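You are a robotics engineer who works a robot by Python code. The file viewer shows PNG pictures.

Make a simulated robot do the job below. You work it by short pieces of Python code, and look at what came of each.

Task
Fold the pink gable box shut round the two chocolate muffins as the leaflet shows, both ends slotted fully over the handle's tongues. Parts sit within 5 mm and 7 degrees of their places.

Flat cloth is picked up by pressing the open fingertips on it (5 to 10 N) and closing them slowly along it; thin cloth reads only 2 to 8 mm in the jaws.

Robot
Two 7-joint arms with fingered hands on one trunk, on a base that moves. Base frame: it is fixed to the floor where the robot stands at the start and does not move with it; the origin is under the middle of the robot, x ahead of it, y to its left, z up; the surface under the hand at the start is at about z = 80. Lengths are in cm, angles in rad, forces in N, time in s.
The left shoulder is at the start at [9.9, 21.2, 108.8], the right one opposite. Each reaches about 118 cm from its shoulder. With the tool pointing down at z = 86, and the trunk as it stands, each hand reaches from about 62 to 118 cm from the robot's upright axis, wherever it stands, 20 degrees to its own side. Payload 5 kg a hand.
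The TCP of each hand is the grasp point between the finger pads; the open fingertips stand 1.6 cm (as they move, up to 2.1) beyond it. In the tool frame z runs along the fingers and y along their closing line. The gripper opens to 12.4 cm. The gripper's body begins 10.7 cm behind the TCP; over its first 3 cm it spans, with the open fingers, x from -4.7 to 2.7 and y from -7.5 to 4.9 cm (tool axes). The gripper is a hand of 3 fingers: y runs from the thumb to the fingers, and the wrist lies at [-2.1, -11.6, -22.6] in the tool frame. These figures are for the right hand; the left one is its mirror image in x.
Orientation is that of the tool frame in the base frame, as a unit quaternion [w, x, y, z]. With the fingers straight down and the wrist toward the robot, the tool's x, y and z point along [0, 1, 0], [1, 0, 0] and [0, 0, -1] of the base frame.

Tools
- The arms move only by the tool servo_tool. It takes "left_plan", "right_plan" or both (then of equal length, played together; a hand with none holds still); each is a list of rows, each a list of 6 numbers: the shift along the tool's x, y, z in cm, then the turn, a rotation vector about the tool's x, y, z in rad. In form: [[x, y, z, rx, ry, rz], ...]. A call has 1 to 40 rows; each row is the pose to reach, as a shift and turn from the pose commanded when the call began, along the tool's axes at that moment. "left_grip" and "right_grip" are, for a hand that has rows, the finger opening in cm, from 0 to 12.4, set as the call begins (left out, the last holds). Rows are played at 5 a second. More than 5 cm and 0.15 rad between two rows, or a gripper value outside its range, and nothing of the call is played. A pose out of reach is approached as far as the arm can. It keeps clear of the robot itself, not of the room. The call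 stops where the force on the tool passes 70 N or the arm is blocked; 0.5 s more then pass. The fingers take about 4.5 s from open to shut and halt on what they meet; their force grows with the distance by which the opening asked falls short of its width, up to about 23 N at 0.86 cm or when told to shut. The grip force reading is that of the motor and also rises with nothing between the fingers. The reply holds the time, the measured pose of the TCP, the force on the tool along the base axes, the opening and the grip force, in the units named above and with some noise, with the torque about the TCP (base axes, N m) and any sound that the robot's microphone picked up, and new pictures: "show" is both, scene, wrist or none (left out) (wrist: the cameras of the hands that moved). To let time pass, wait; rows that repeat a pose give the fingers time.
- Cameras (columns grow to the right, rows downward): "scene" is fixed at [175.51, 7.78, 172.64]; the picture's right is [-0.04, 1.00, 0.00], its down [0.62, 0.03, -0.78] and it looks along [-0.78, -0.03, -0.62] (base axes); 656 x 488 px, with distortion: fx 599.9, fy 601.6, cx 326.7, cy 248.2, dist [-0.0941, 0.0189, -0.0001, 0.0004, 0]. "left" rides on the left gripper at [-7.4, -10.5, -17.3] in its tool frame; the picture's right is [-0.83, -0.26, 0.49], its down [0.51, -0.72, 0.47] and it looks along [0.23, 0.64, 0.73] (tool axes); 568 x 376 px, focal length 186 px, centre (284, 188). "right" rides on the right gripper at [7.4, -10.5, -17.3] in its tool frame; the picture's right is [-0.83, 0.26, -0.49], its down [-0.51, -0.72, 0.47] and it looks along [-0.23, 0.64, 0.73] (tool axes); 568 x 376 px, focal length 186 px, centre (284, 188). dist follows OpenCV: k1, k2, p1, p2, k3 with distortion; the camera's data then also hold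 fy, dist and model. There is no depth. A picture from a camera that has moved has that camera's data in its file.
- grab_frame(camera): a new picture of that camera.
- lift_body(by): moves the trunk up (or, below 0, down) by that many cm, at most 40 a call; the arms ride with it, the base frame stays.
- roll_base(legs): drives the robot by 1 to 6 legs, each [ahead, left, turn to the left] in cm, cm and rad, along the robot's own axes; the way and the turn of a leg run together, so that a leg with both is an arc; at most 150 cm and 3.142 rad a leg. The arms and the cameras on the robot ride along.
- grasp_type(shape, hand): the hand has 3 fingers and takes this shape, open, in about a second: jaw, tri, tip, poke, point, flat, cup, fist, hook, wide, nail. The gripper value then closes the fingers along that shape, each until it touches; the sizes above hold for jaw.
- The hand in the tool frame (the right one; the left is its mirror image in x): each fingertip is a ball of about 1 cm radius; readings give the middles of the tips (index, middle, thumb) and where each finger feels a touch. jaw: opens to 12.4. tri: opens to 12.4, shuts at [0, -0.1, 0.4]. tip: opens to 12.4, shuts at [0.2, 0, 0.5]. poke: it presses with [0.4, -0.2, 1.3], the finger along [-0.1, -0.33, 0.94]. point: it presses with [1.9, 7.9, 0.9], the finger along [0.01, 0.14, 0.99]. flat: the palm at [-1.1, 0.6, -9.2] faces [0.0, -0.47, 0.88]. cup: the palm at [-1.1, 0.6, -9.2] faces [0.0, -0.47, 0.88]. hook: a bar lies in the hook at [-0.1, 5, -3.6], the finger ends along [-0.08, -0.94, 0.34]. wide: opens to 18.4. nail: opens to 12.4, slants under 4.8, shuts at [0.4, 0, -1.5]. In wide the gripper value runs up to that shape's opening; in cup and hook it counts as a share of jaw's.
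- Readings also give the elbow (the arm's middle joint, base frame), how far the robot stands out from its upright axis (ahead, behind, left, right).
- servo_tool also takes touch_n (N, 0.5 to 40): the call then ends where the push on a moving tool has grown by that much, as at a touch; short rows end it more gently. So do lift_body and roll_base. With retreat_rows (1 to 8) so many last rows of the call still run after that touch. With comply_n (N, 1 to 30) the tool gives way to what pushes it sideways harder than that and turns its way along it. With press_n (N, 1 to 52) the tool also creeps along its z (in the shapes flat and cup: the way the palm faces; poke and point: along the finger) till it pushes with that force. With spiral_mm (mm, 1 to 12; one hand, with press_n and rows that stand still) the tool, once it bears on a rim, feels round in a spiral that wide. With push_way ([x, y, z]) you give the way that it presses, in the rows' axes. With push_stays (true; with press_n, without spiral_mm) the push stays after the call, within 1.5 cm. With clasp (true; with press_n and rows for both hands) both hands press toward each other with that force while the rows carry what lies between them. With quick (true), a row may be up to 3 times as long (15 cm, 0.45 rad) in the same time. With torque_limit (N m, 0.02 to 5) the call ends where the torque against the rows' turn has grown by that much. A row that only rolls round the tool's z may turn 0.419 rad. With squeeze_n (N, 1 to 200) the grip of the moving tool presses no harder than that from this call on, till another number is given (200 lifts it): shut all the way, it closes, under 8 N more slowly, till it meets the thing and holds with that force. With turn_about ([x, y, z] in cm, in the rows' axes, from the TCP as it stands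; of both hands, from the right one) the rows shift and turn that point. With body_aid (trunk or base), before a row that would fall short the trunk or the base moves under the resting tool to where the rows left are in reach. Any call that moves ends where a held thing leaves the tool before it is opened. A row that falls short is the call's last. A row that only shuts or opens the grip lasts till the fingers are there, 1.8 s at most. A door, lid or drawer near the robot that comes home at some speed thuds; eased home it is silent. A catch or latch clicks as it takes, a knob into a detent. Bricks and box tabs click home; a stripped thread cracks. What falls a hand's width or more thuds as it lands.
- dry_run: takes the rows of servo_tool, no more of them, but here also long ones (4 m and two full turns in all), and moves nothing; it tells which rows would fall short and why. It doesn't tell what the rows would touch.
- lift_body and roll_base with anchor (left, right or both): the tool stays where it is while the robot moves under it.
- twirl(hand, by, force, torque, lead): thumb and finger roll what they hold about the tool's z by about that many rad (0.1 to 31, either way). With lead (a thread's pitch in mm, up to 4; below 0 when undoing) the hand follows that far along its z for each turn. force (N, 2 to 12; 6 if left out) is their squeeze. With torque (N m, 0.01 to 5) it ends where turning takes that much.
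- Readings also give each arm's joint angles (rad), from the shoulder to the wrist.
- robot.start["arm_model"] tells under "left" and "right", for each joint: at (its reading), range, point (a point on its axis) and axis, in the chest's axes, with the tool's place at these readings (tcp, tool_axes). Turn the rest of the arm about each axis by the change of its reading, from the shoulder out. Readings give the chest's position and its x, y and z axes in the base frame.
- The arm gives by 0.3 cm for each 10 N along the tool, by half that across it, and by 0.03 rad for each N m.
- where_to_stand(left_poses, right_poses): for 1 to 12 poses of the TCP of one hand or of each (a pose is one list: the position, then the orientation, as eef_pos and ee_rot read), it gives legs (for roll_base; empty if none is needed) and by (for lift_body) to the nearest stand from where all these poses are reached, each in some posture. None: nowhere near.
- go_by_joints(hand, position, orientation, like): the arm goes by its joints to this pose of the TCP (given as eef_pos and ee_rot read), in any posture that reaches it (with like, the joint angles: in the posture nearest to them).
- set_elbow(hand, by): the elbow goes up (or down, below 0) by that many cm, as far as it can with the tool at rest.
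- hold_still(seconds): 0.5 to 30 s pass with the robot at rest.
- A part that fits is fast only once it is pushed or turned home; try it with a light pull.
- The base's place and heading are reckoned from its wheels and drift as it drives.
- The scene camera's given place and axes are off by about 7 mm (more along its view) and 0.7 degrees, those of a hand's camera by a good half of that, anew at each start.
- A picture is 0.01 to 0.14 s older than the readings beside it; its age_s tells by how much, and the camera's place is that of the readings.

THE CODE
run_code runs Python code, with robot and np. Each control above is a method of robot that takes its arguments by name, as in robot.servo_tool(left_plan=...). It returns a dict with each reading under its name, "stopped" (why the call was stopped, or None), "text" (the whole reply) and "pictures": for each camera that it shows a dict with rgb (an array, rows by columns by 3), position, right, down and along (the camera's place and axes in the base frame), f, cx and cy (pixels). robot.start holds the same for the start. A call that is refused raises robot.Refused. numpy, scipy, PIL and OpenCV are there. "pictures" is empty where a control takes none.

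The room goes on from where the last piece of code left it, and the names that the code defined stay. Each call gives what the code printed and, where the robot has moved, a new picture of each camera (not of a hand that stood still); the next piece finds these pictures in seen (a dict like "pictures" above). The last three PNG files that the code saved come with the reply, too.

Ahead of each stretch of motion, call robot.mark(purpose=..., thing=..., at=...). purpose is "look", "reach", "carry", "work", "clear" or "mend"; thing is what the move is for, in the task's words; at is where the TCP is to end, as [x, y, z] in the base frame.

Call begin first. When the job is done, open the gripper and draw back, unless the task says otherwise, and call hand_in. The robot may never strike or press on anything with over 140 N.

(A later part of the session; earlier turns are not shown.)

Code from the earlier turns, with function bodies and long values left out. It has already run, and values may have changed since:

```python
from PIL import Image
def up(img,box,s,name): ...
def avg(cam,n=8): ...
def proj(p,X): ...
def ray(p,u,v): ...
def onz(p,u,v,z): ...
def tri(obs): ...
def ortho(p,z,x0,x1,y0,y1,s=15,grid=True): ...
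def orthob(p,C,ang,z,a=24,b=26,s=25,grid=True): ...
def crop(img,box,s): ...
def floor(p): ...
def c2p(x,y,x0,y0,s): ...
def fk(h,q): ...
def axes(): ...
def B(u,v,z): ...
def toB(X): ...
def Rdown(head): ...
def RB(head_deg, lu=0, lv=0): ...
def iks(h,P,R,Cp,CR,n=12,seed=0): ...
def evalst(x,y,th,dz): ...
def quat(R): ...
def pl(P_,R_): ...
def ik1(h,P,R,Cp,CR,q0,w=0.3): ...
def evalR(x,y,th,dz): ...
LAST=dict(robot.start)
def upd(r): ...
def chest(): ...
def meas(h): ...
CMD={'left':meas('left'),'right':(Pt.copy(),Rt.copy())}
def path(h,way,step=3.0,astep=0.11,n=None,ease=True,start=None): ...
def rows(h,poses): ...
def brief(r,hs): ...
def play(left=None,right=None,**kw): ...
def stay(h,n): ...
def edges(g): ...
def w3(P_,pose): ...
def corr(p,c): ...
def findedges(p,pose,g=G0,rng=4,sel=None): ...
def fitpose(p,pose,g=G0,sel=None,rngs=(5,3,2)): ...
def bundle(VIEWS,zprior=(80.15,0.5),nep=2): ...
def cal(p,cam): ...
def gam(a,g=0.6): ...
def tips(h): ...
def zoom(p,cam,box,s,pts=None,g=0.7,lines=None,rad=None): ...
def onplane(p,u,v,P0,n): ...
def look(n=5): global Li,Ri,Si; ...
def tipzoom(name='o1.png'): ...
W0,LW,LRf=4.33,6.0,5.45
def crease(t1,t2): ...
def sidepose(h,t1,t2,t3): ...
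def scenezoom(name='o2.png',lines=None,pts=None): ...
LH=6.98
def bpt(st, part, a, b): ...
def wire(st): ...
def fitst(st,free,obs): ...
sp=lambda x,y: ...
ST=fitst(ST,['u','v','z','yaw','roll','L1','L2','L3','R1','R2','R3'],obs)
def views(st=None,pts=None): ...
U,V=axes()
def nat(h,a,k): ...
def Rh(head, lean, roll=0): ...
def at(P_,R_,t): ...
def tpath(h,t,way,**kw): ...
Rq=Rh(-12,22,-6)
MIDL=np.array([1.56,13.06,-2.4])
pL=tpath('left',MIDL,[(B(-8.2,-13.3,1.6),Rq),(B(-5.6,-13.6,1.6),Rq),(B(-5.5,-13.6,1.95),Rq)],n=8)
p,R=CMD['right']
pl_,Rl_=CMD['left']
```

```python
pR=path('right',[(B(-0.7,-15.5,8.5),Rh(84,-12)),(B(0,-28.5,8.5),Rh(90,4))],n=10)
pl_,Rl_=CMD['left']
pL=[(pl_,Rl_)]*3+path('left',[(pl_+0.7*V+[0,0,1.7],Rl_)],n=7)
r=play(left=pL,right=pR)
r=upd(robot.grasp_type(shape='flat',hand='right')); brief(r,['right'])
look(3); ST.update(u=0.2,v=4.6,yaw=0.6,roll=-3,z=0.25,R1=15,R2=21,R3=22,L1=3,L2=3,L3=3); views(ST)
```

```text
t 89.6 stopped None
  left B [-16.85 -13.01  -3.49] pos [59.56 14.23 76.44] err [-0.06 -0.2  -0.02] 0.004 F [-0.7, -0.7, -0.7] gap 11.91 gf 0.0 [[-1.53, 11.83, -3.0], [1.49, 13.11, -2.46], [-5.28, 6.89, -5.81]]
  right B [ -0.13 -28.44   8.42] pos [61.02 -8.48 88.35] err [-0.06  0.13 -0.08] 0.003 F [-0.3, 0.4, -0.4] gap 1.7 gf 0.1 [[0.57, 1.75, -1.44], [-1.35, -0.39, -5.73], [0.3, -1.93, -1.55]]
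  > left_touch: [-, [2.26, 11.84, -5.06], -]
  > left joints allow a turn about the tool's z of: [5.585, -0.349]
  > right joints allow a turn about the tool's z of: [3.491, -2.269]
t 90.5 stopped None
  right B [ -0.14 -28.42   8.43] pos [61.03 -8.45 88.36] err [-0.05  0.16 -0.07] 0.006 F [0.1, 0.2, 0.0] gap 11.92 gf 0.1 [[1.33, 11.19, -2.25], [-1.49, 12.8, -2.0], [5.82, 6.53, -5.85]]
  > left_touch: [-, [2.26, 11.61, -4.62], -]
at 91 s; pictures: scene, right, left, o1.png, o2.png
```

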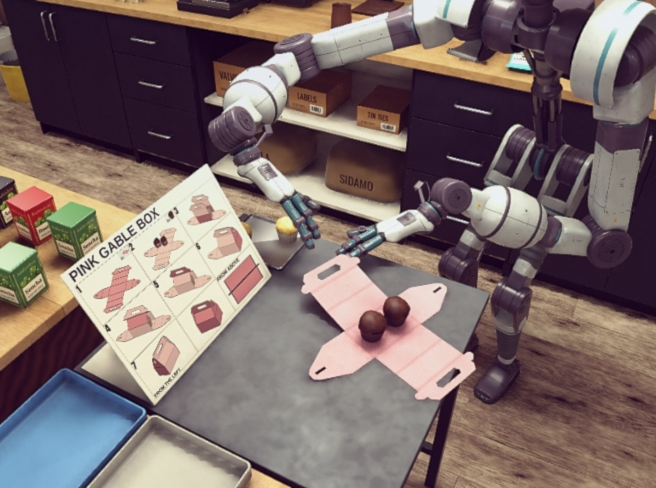

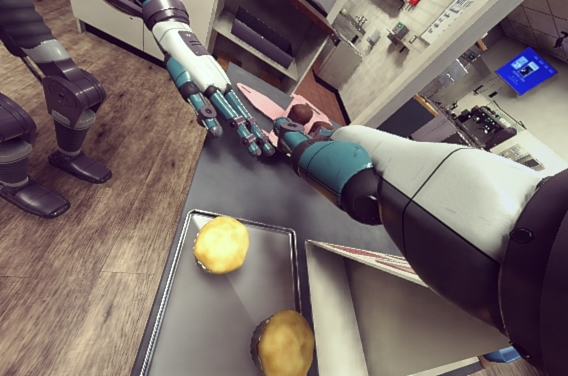

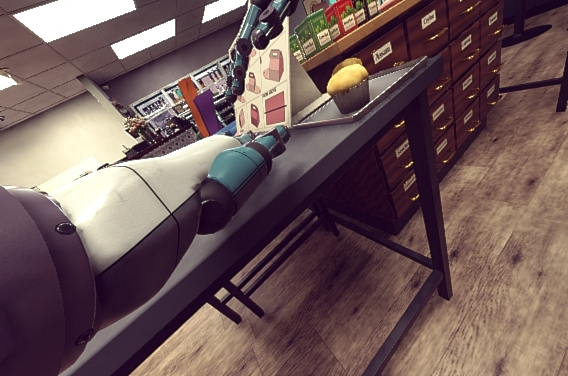

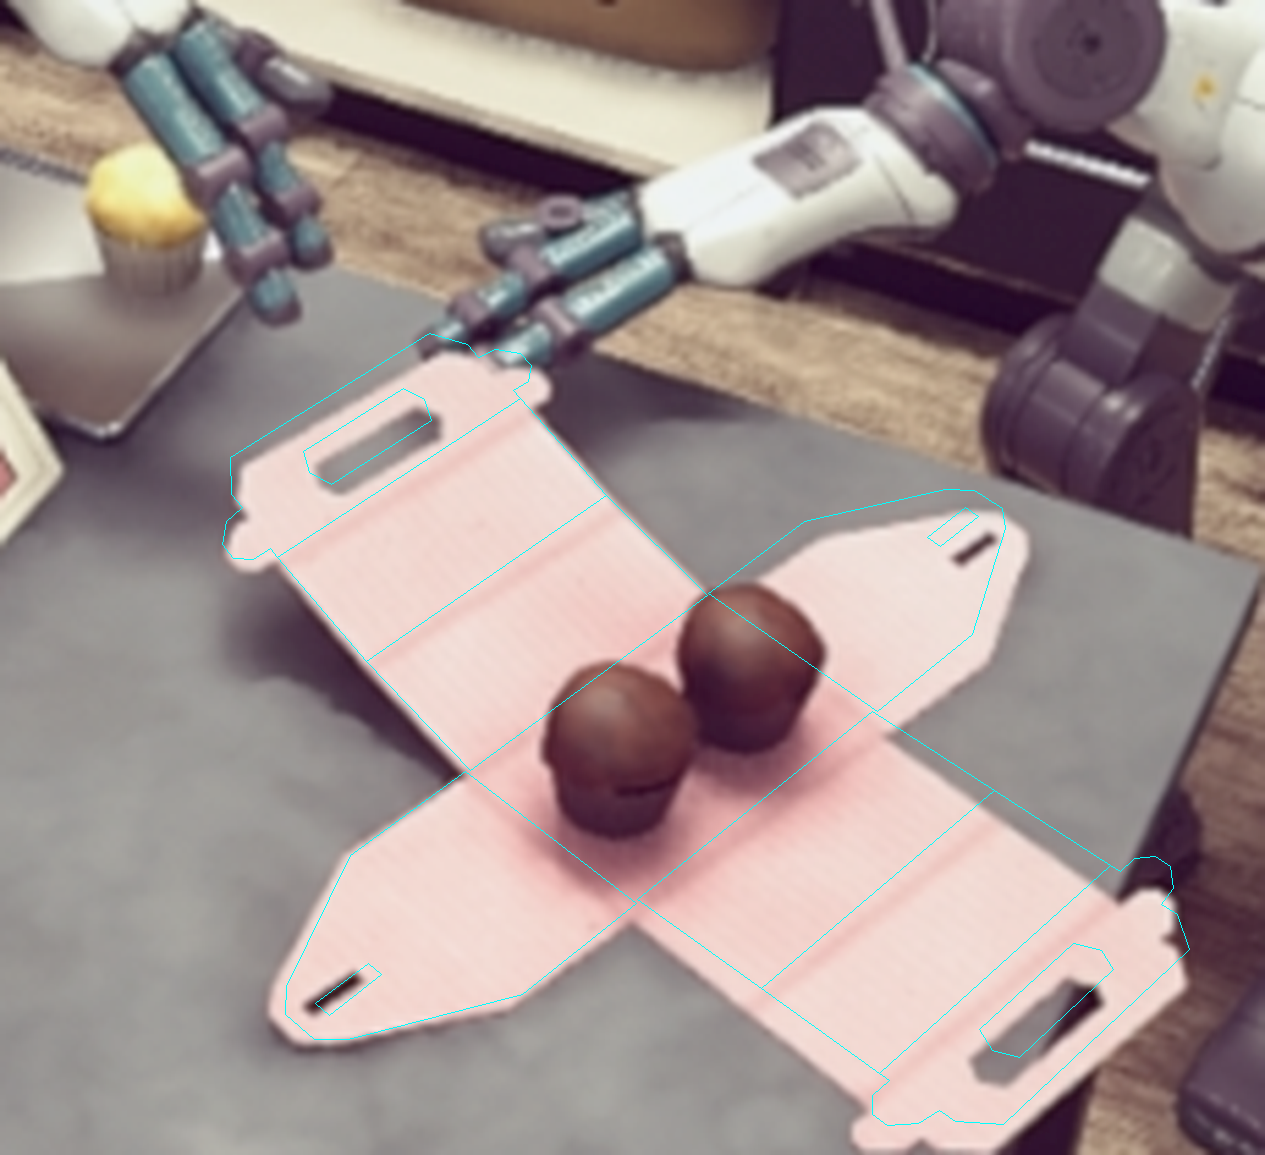

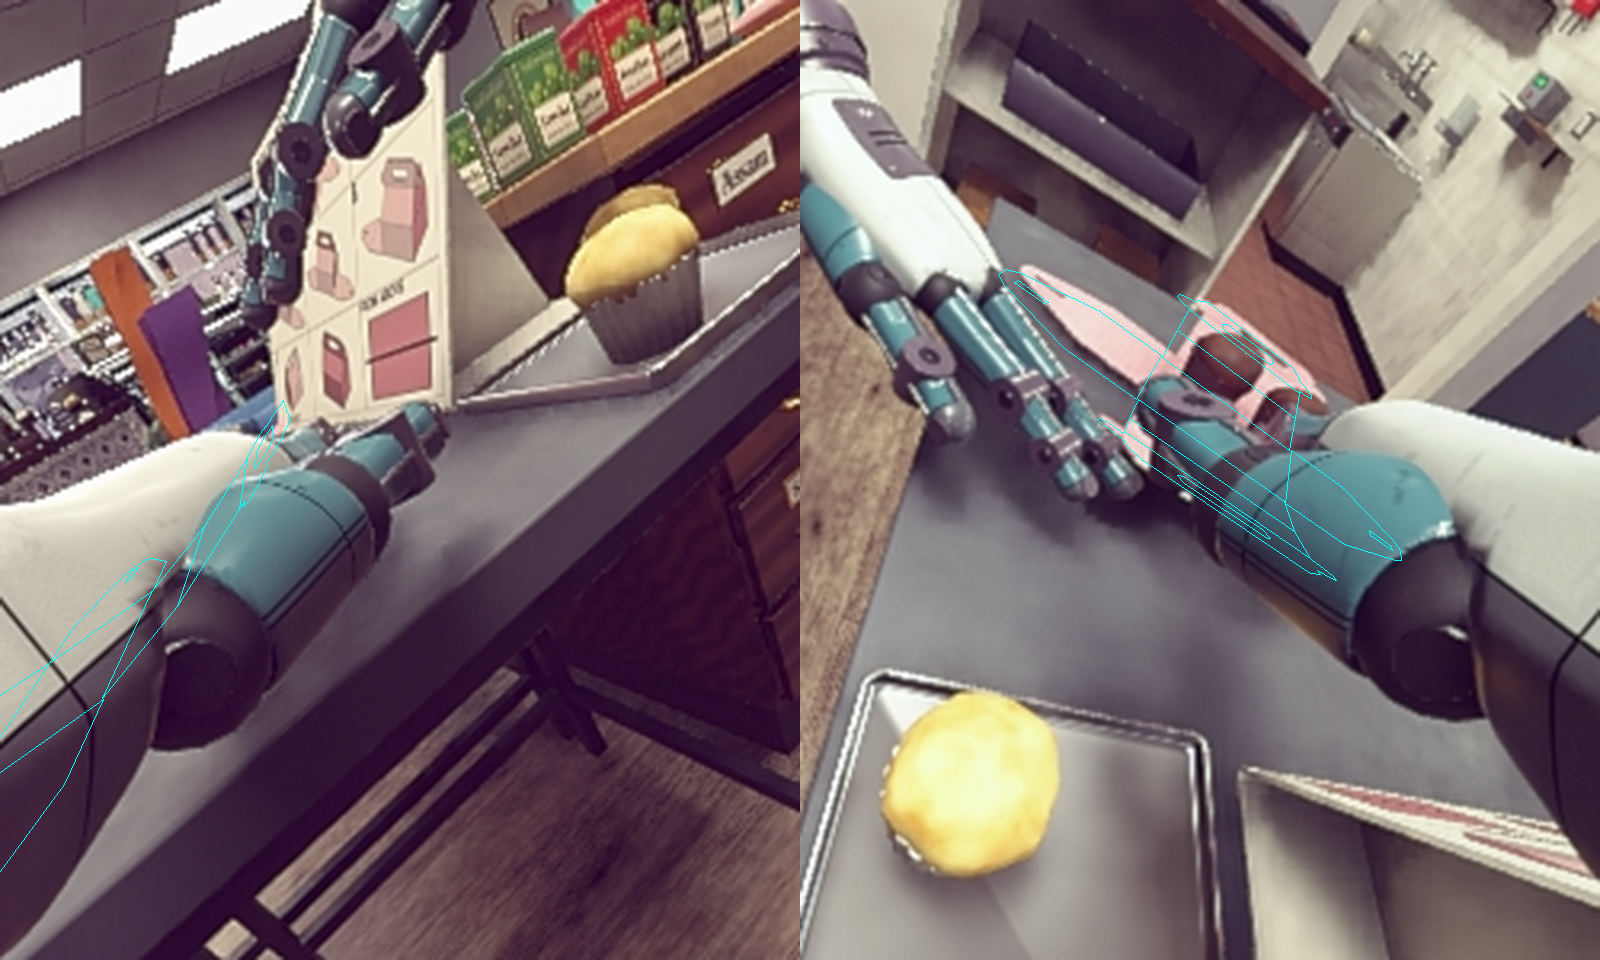

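```python
Sc=cal(Si,'scene')
obs=[(Sc,('base',LH,4.43),sp(632,921)),(Sc,('base',LH,-4.43),sp(463,778)),(Sc,('base',-LH,4.43),sp(886,736)),(Sc,('EF',0,10.6),sp(333,993)),(Sc,('EN',0,10.6),sp(975,548)),
(Sc,('L3',LH,0.45),sp(870,1113)),(Sc,('L3',-LH,0.45),sp(1116,905)),(Sc,('R1',LH,LW),sp(372,673)),(Sc,('R1',-LH,LW),sp(619,513)),(Sc,('R3',LH,0.45),sp(276,561)),(Sc,('R3',-LH,0.45),sp(533,406)),(Sc,('R3',0,2.2),sp(378,450)),(Sc,('R3',5.65,4.5),sp(242,472)),(Sc,('L3',0,2.2),sp(1037,1032))]
ST=fitst(ST,['u','v','yaw','roll','L1','L2','R1','R2','R3'],obs)
print(np.round(toB(bpt(ST,'R3',0,4.5)),2),np.round(toB(bpt(ST,'R3',0,0)),2),np.round(toB(tips('left')),2))
p,R=meas('left'); print(toB(p+R@[2.26,11.7,-4.8]),toB(bpt(ST,'R3',-7.7,2.35)))
```

```text
{'u': 0.77, 'v': 5.32, 'z': 0.25, 'yaw': -2.14, 'roll': -3.31, 'pitch': 0.0, 'L1': -4.91, 'L2': 10.58, 'L3': 3.0, 'R1': 10.77, 'R2': 19.76, 'R3': 15.33, 'EF': 0.0, 'EN': 0.0} res [ 0.  -0.6  1.   0.  -0.7  0.1  0.4  0.3 -0.3  0.6 -0.1 -0.6  0.4  0.4
 -0.6 -0.1  0.3  0.1  0.2 -0.5 -0.4  0.3  0.4  0.1 -0.4 -0.1 -0.3  0.3]
[  0.04 -14.09   5.68] [ 0.2  -9.83  4.24] [[ -7.4  -15.84   3.86]
 [ -5.25 -13.2    3.42]
 [-13.68 -18.22   4.99]]
[ -7.354686   -11.81973708   5.08168268] [ -7.5739241  -11.76875239   4.9960391 ]
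at 91 s; pictures: none, as the robot has not moved
```

```python
MIDR=np.array([-1.52,13.1,-2.42])
pR=tpath('right',MIDR,[(B(2.5,-16.8,7.0),Rh(90,8)),(B(2.8,-15,3.9),Rh(90,11)),(B(2.8,-12,2.2),Rh(90,14)),(B(2.8,-8.9,1.5),Rh(90,16.5))],step=1.6,astep=0.05)
pl_,Rl_=CMD['left']
pL=path('left',[(pl_+[0,0,0.5],Rl_)],n=len(pR))
print(robot.dry_run(right_plan=rows('right',pR))['text'])
r=play(left=pL,right=pR)
print(np.round(toB(tips('right')),2))
look(3); views()
```

```text
every row is in reach
right fingertips at the last pose, as now bent (base frame): [[73.2, 4.3, 80.7], [76.4, 3.5, 80.9], [66.4, 3.3, 82.8]]
t 93.2 stopped None
  left B [-16.78 -12.84  -3.04] pos [59.72 14.3  76.89] err [ 0.1  -0.13 -0.07] 0.005 F [-0.1, 0.4, 0.6] gap 11.91 gf 0.0 [[-1.53, 11.83, -3.0], [1.52, 12.83, -2.11], [-5.28, 6.89, -5.81]]
  right B [  1.31 -20.86  -4.63] pos [67.29 -3.98 75.3 ] err [-0.04 -0.08 -0.09] 0.001 F [-0.5, 0.9, -0.4] gap 11.92 gf 0.0 [[1.6, 11.85, -2.98], [-1.48, 13.1, -2.42], [5.04, 6.96, -5.85]]
  > left_touch: [-, [2.3, 12.08, -4.15], -]
  > left joints allow a turn about the tool's z of: [5.585, -0.349]
  > right joints allow a turn about the tool's z of: [0.698, -2.094]
[[ -0.3  -10.34   1.59]
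 [  2.77  -8.98   1.4 ]
 [ -3.74 -15.85   2.95]]
at 93 s; pictures: scene, right, left, o1.png, o2.png
```

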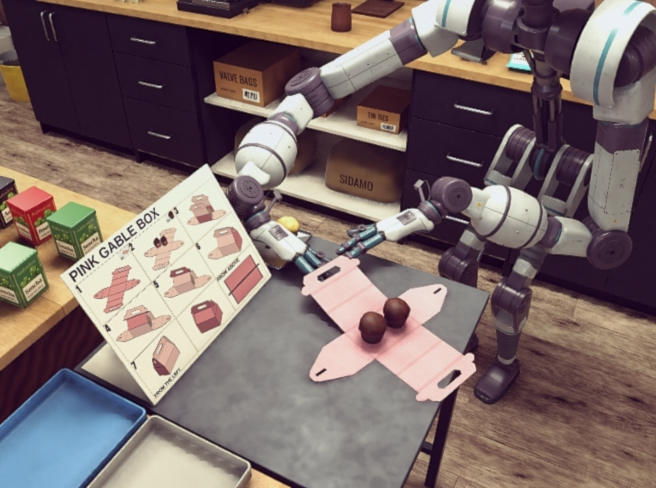

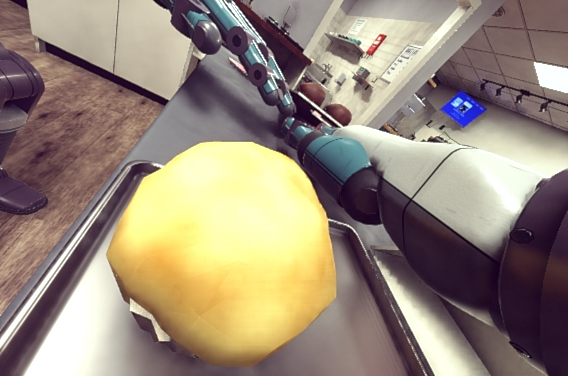

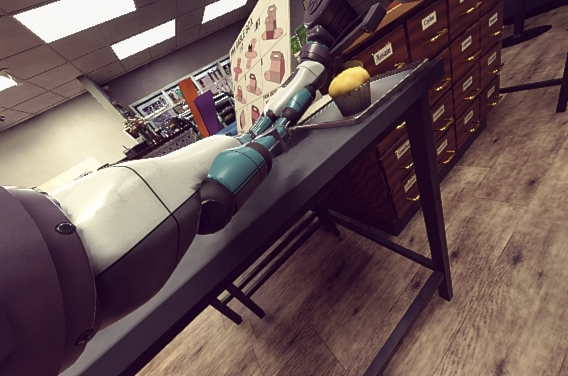

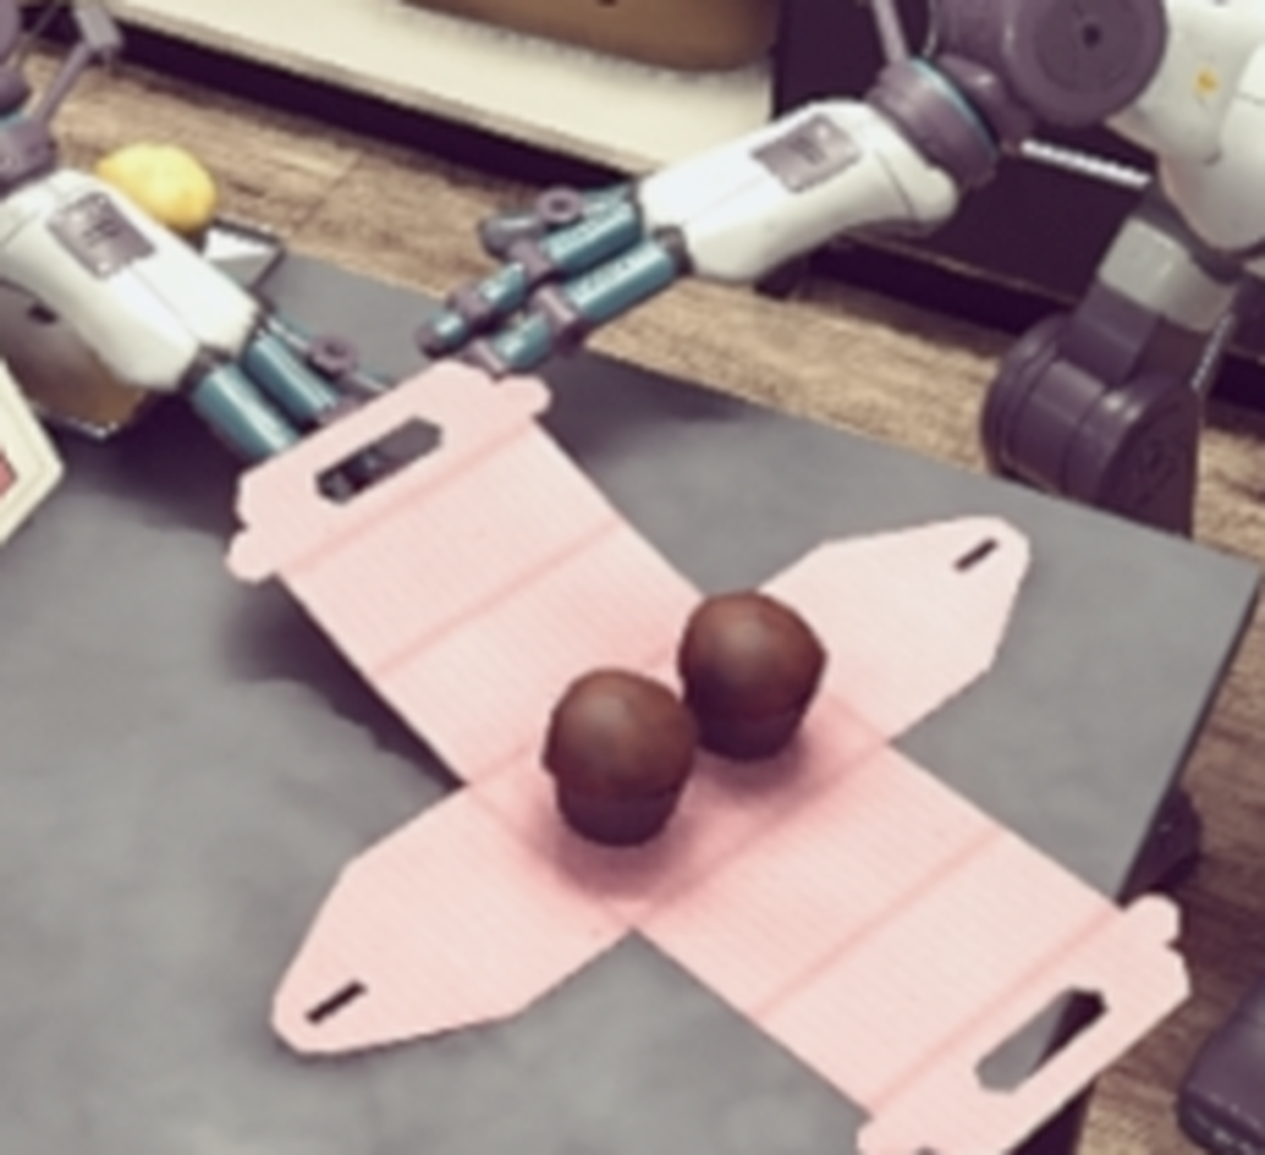

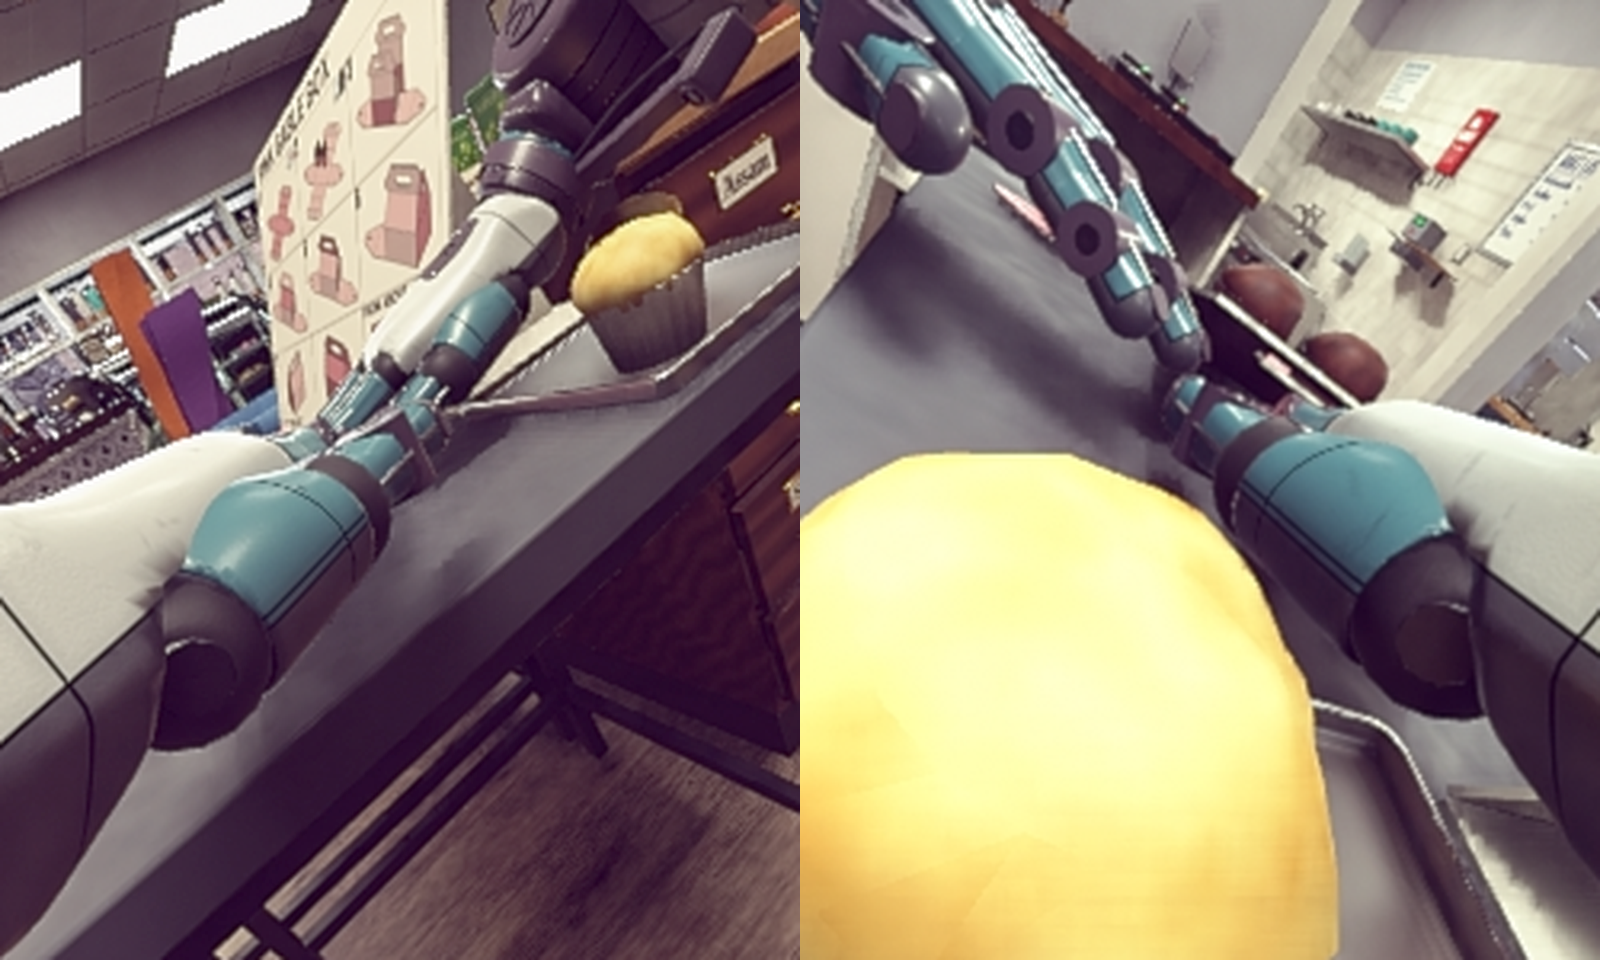

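```python
p,R=meas('right'); Q,e=tri([(cal(Li,'left'),*c2p(515,292,150,0,3.2)),(cal(Ri,'right'),*c2p(1415-800,640,168,0,3.2))]); print(np.round(R.T@(Q-p),1),toB(Q),e)
robot.mark(purpose='reach',thing='left side of the pink gable box',at=at(B(0.5,25,-1.5),Rh(-70,29),MIDL)[0].tolist())
pL=tpath('left',MIDL,[(B(-6.2,-12.9,3.3),Rq),(B(-10.5,-11.5,3.8),Rq),(B(-11,-3,8),Rh(-28,22,-3)),(B(-9,18,8),Rh(-56,25)),(B(-3.5,28.5,4.5),Rh(-70,29)),(B(-0.8,28.6,-1.5),Rh(-70,29))],step=3.0,astep=0.1)
pR=tpath('right',MIDR,[(B(2.6,-8.3,2.1),Rh(89,19))],n=3); pR+= [pR[-1]]*(len(pL)-3)
print(len(pL),robot.dry_run(left_plan=rows('left',pL),right_plan=rows('right',pR))['text'])
cp,cr=chest(); q=np.array(LAST['left_joint angles']); print(q)
for P_,R_ in pL[::3]+pL[-1:]:
    e,m,q,el=ik1('left',P_,R_,cp,cr,q); print(round(e,2),round(m,2),np.round(q,1),np.round(toB(el)))
```

```text
[  1.7  -4.1 -11.9] [ -0.35641073 -28.1465647    5.61931041] [array([0.9, 1.1]), array([ 3.8, -2.9])]
22 every row is in reach
left fingertips at the last pose, as now bent (base frame): [[97.6, 35.7, 78.3], [99.9, 33.2, 78.2], [96.6, 42.3, 78.4]]
right fingertips at the last pose, as now bent (base frame): [[73.6, 5.3, 82.1], [76.8, 4.2, 82.0], [67.2, 3.8, 83.2]]
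[ 0.361  0.216 -0.71   2.176 -0.375 -1.058  0.656]
0.0 0.33 [ 0.5  0.3 -0.9  2.2 -0.4 -1.1  0.9] [-60.  30.   1.]
0.0 0.22 [ 0.3  0.4 -0.8  2.3 -0.4 -1.1  0.8] [-66.  32.   1.]
0.0 0.1 [ 0.4  0.7 -0.7  2.4  0.  -0.9  0.7] [-63.  47.  10.]
0.0 0.2 [ 0.4  1.2 -0.6  2.3  0.4 -0.4  0.5] [-62.  59.  25.]
0.0 0.46 [ 0.9  1.4 -1.1  2.1 -0.5  0.2  1.5] [-59.  63.  39.]
0.0 0.85 [ 0.8  1.3 -0.9  1.7 -0.4  0.7  1.3] [-57.  62.  34.]
0.0 1.02 [ 1.   1.2 -1.   1.3 -0.5  1.   1.3] [-52.  59.  30.]
0.0 0.98 [ 1.   1.1 -1.   1.2 -0.5  1.   1.2] [-49.  57.  26.]
0.0 0.98 [ 1.   1.1 -1.   1.2 -0.5  1.   1.2] [-49.  57.  26.]
at 93 s; pictures: scene
```

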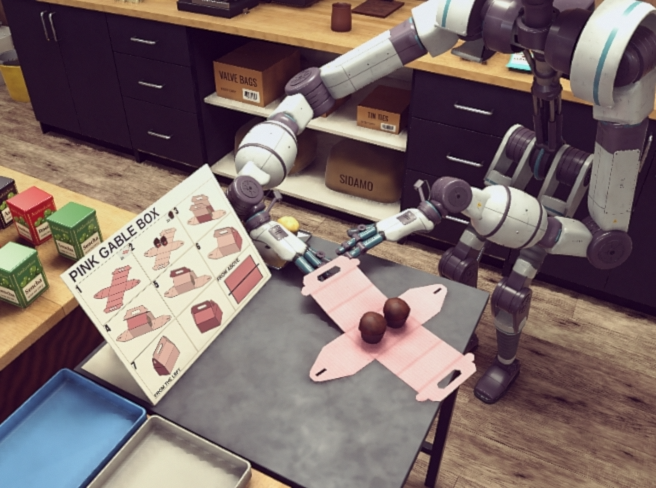

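```python
r=play(left=pL,right=pR)
print(np.round(toB(tips('left')),2),LAST['left_joint angles'])
def scenezoom(name='o2.png',lines=None,pts=None):
    Image.fromarray(zoom(Si,'scene',(280,215,510,425),5.5,lines=lines,pts=pts,g=0.85)).save(name)
sp=lambda x,y:c2p(x,y,280,215,5.5)
look(3); views()
```

```text
t 101.8 stopped None
  left B [ -5.76  37.42 -10.01] pos [102.37  43.1   69.92] err [-0.18 -0.22 -0.08] 0.004 F [-0.1, -0.4, -0.7] gap 11.91 gf 0.0 [[-1.53, 11.83, -3.0], [1.58, 13.11, -2.35], [-5.28, 6.89, -5.81]]
  right B [  0.95 -19.95  -4.41] pos [67.66 -3.07 75.52] err [-0.   -0.1   0.04] 0.004 F [0.4, -0.1, -0.6] gap 11.92 gf 0.0 [[1.6, 11.85, -2.98], [-1.48, 13.04, -2.37], [5.04, 6.96, -5.85]]
  > right_touch: [-, [-1.47, 9.93, -7.37], -]
  > left joints allow a turn about the tool's z of: [4.363, -1.047]
  > right joints allow a turn about the tool's z of: [0.698, -2.094]
[[-4.12 28.57 -1.64]
 [-0.71 28.3  -1.58]
 [-9.61 32.6  -1.58]] [1.663, 1.089, -2.101, 1.208, 0.195, 0.974, 0.822]
at 102 s; pictures: scene, right, left, o1.png, o2.png
```

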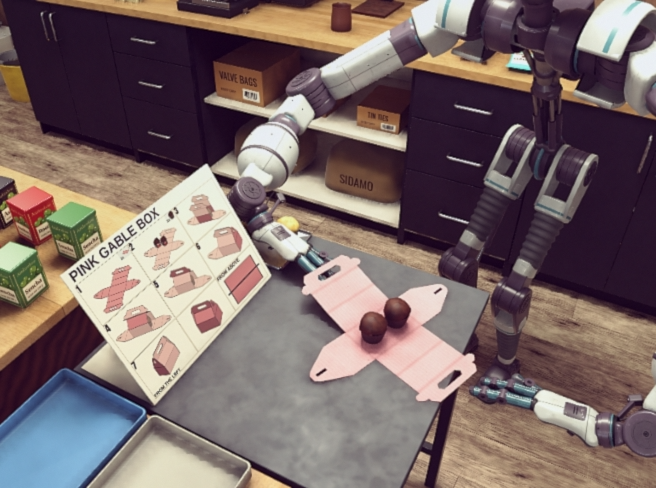

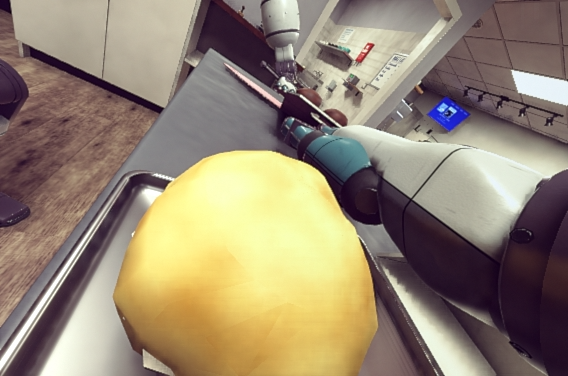

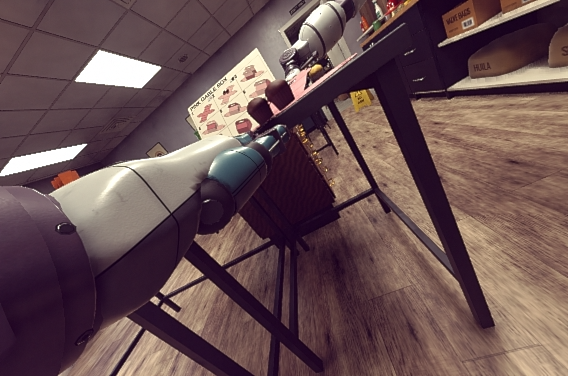

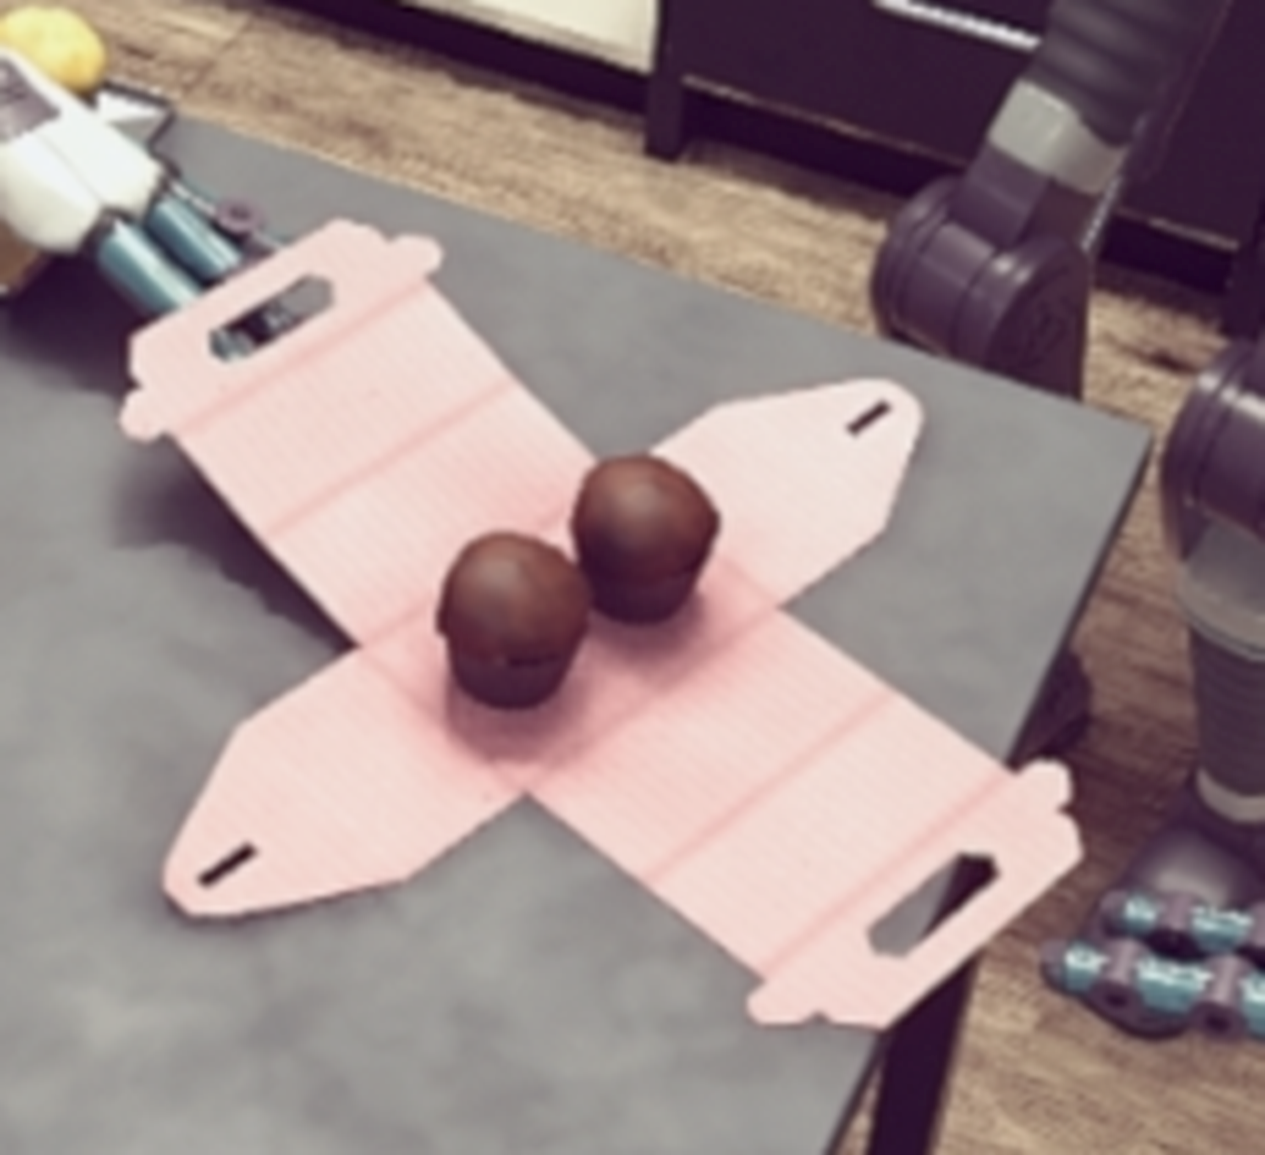

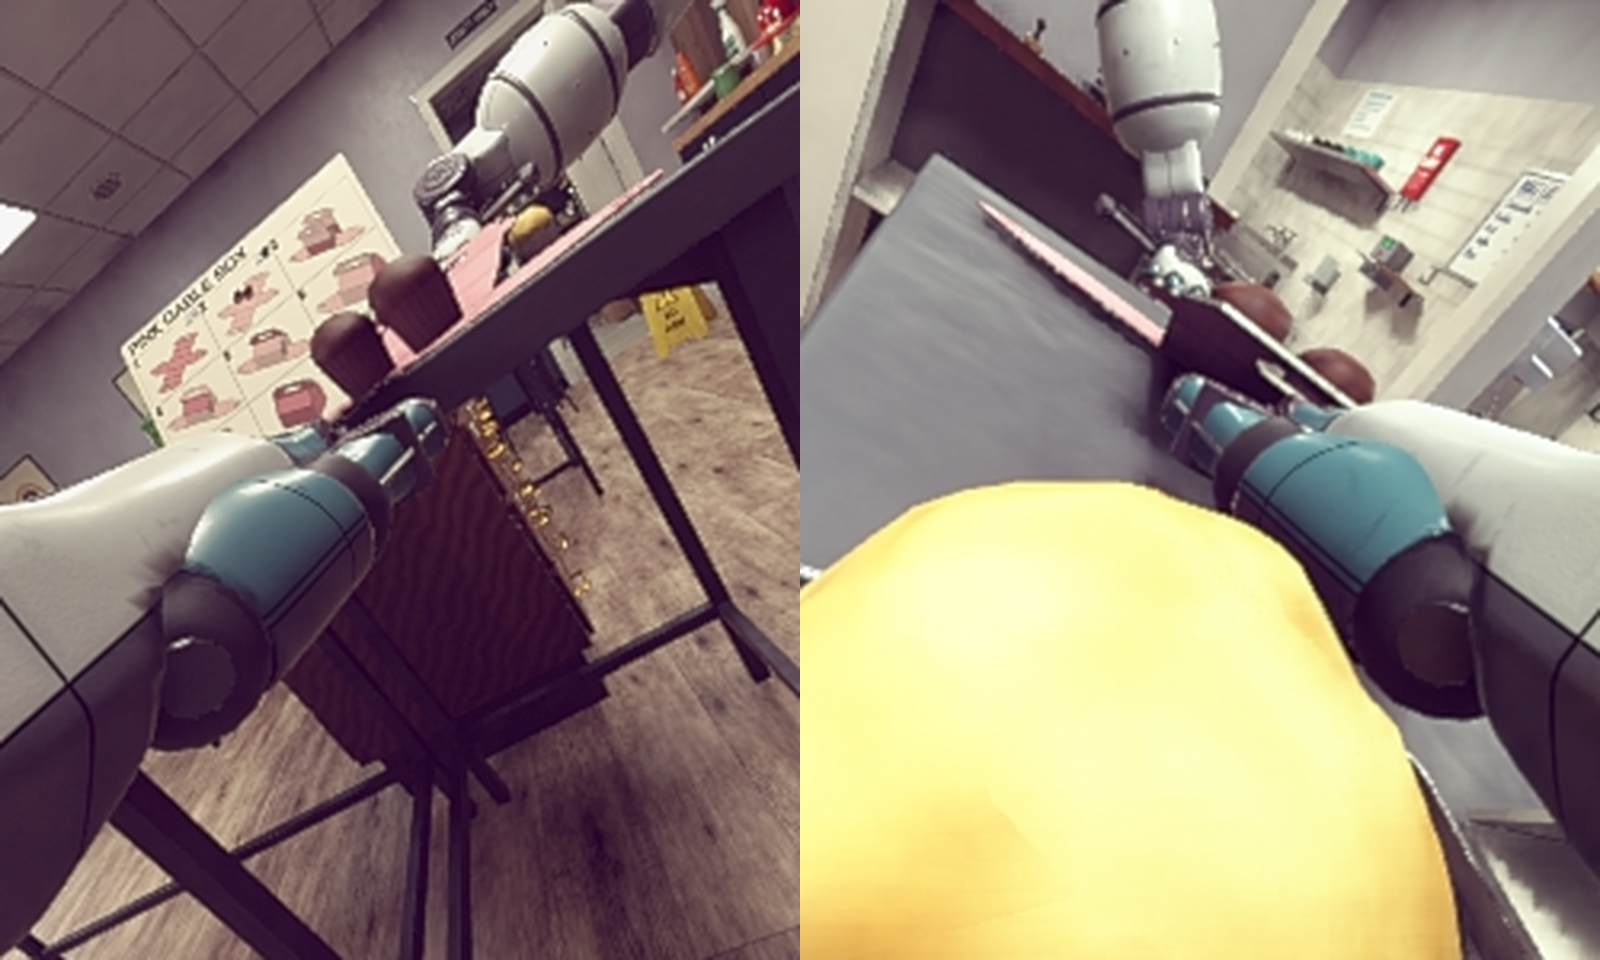

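```python
Sc=cal(Si,'scene')
print([np.round(toB(onz(Sc,*sp(*q),79.93)),2) for q in [(1003,757),(876,1042),(828,1150)]],[np.round(toB(onz(Sc,*sp(*q),80.05)),2) for q in [(885,1026),(1081,858)]])
Rq=Rh(-70,29)
pL=[at(B(*q),Rq,MIDL) for q in [(-0.5,27.7,-1.5),(0,26.3,-1.5),(0.3,25.4,-1.45),(0.3,25.2,-1.0),(0.3,25.15,-0.1),(0.3,25.0,0.7),(0.45,24.5,1.3),(0.7,23.8,1.45),(1.0,23.0,1.45),(1.35,22.1,1.45),(1.7,21.2,1.45),(2.0,20.4,1.45),(2.1,20.1,1.45)]]
r=play(left=pL,touch_n=6)
print(np.round(toB(tips('left')),2))
look(3); views()
```

```text
[array([-5.97, 21.18,  0.  ]), array([ 7.82, 25.89,  0.  ]), array([12.48, 27.5 ,  0.  ])] [array([ 7.14, 25.74,  0.12]), array([-3.93, 26.14,  0.12])]
t 106.8 stopped None
  left B [-2.71 29.13 -7.06] pos [98.86 34.99 72.87] err [ 0.07 -0.17 -0.08] 0.002 F [0.2, 0.5, -0.3] gap 11.91 gf 0.2 [[-1.53, 11.83, -3.0], [1.58, 13.11, -2.35], [-5.28, 6.89, -5.81]]
  > left_touch: [-, [1.41, 12.49, -4.71], -]
  > right_touch: [-, [-1.51, 12.38, -4.71], -]
  > left joints allow a turn about the tool's z of: [4.363, -0.873]
[[-1.13 20.25  1.3 ]
 [ 2.28 19.95  1.35]
 [-6.59 24.31  1.36]]
at 107 s; pictures: scene, left, o1.png, o2.png
```

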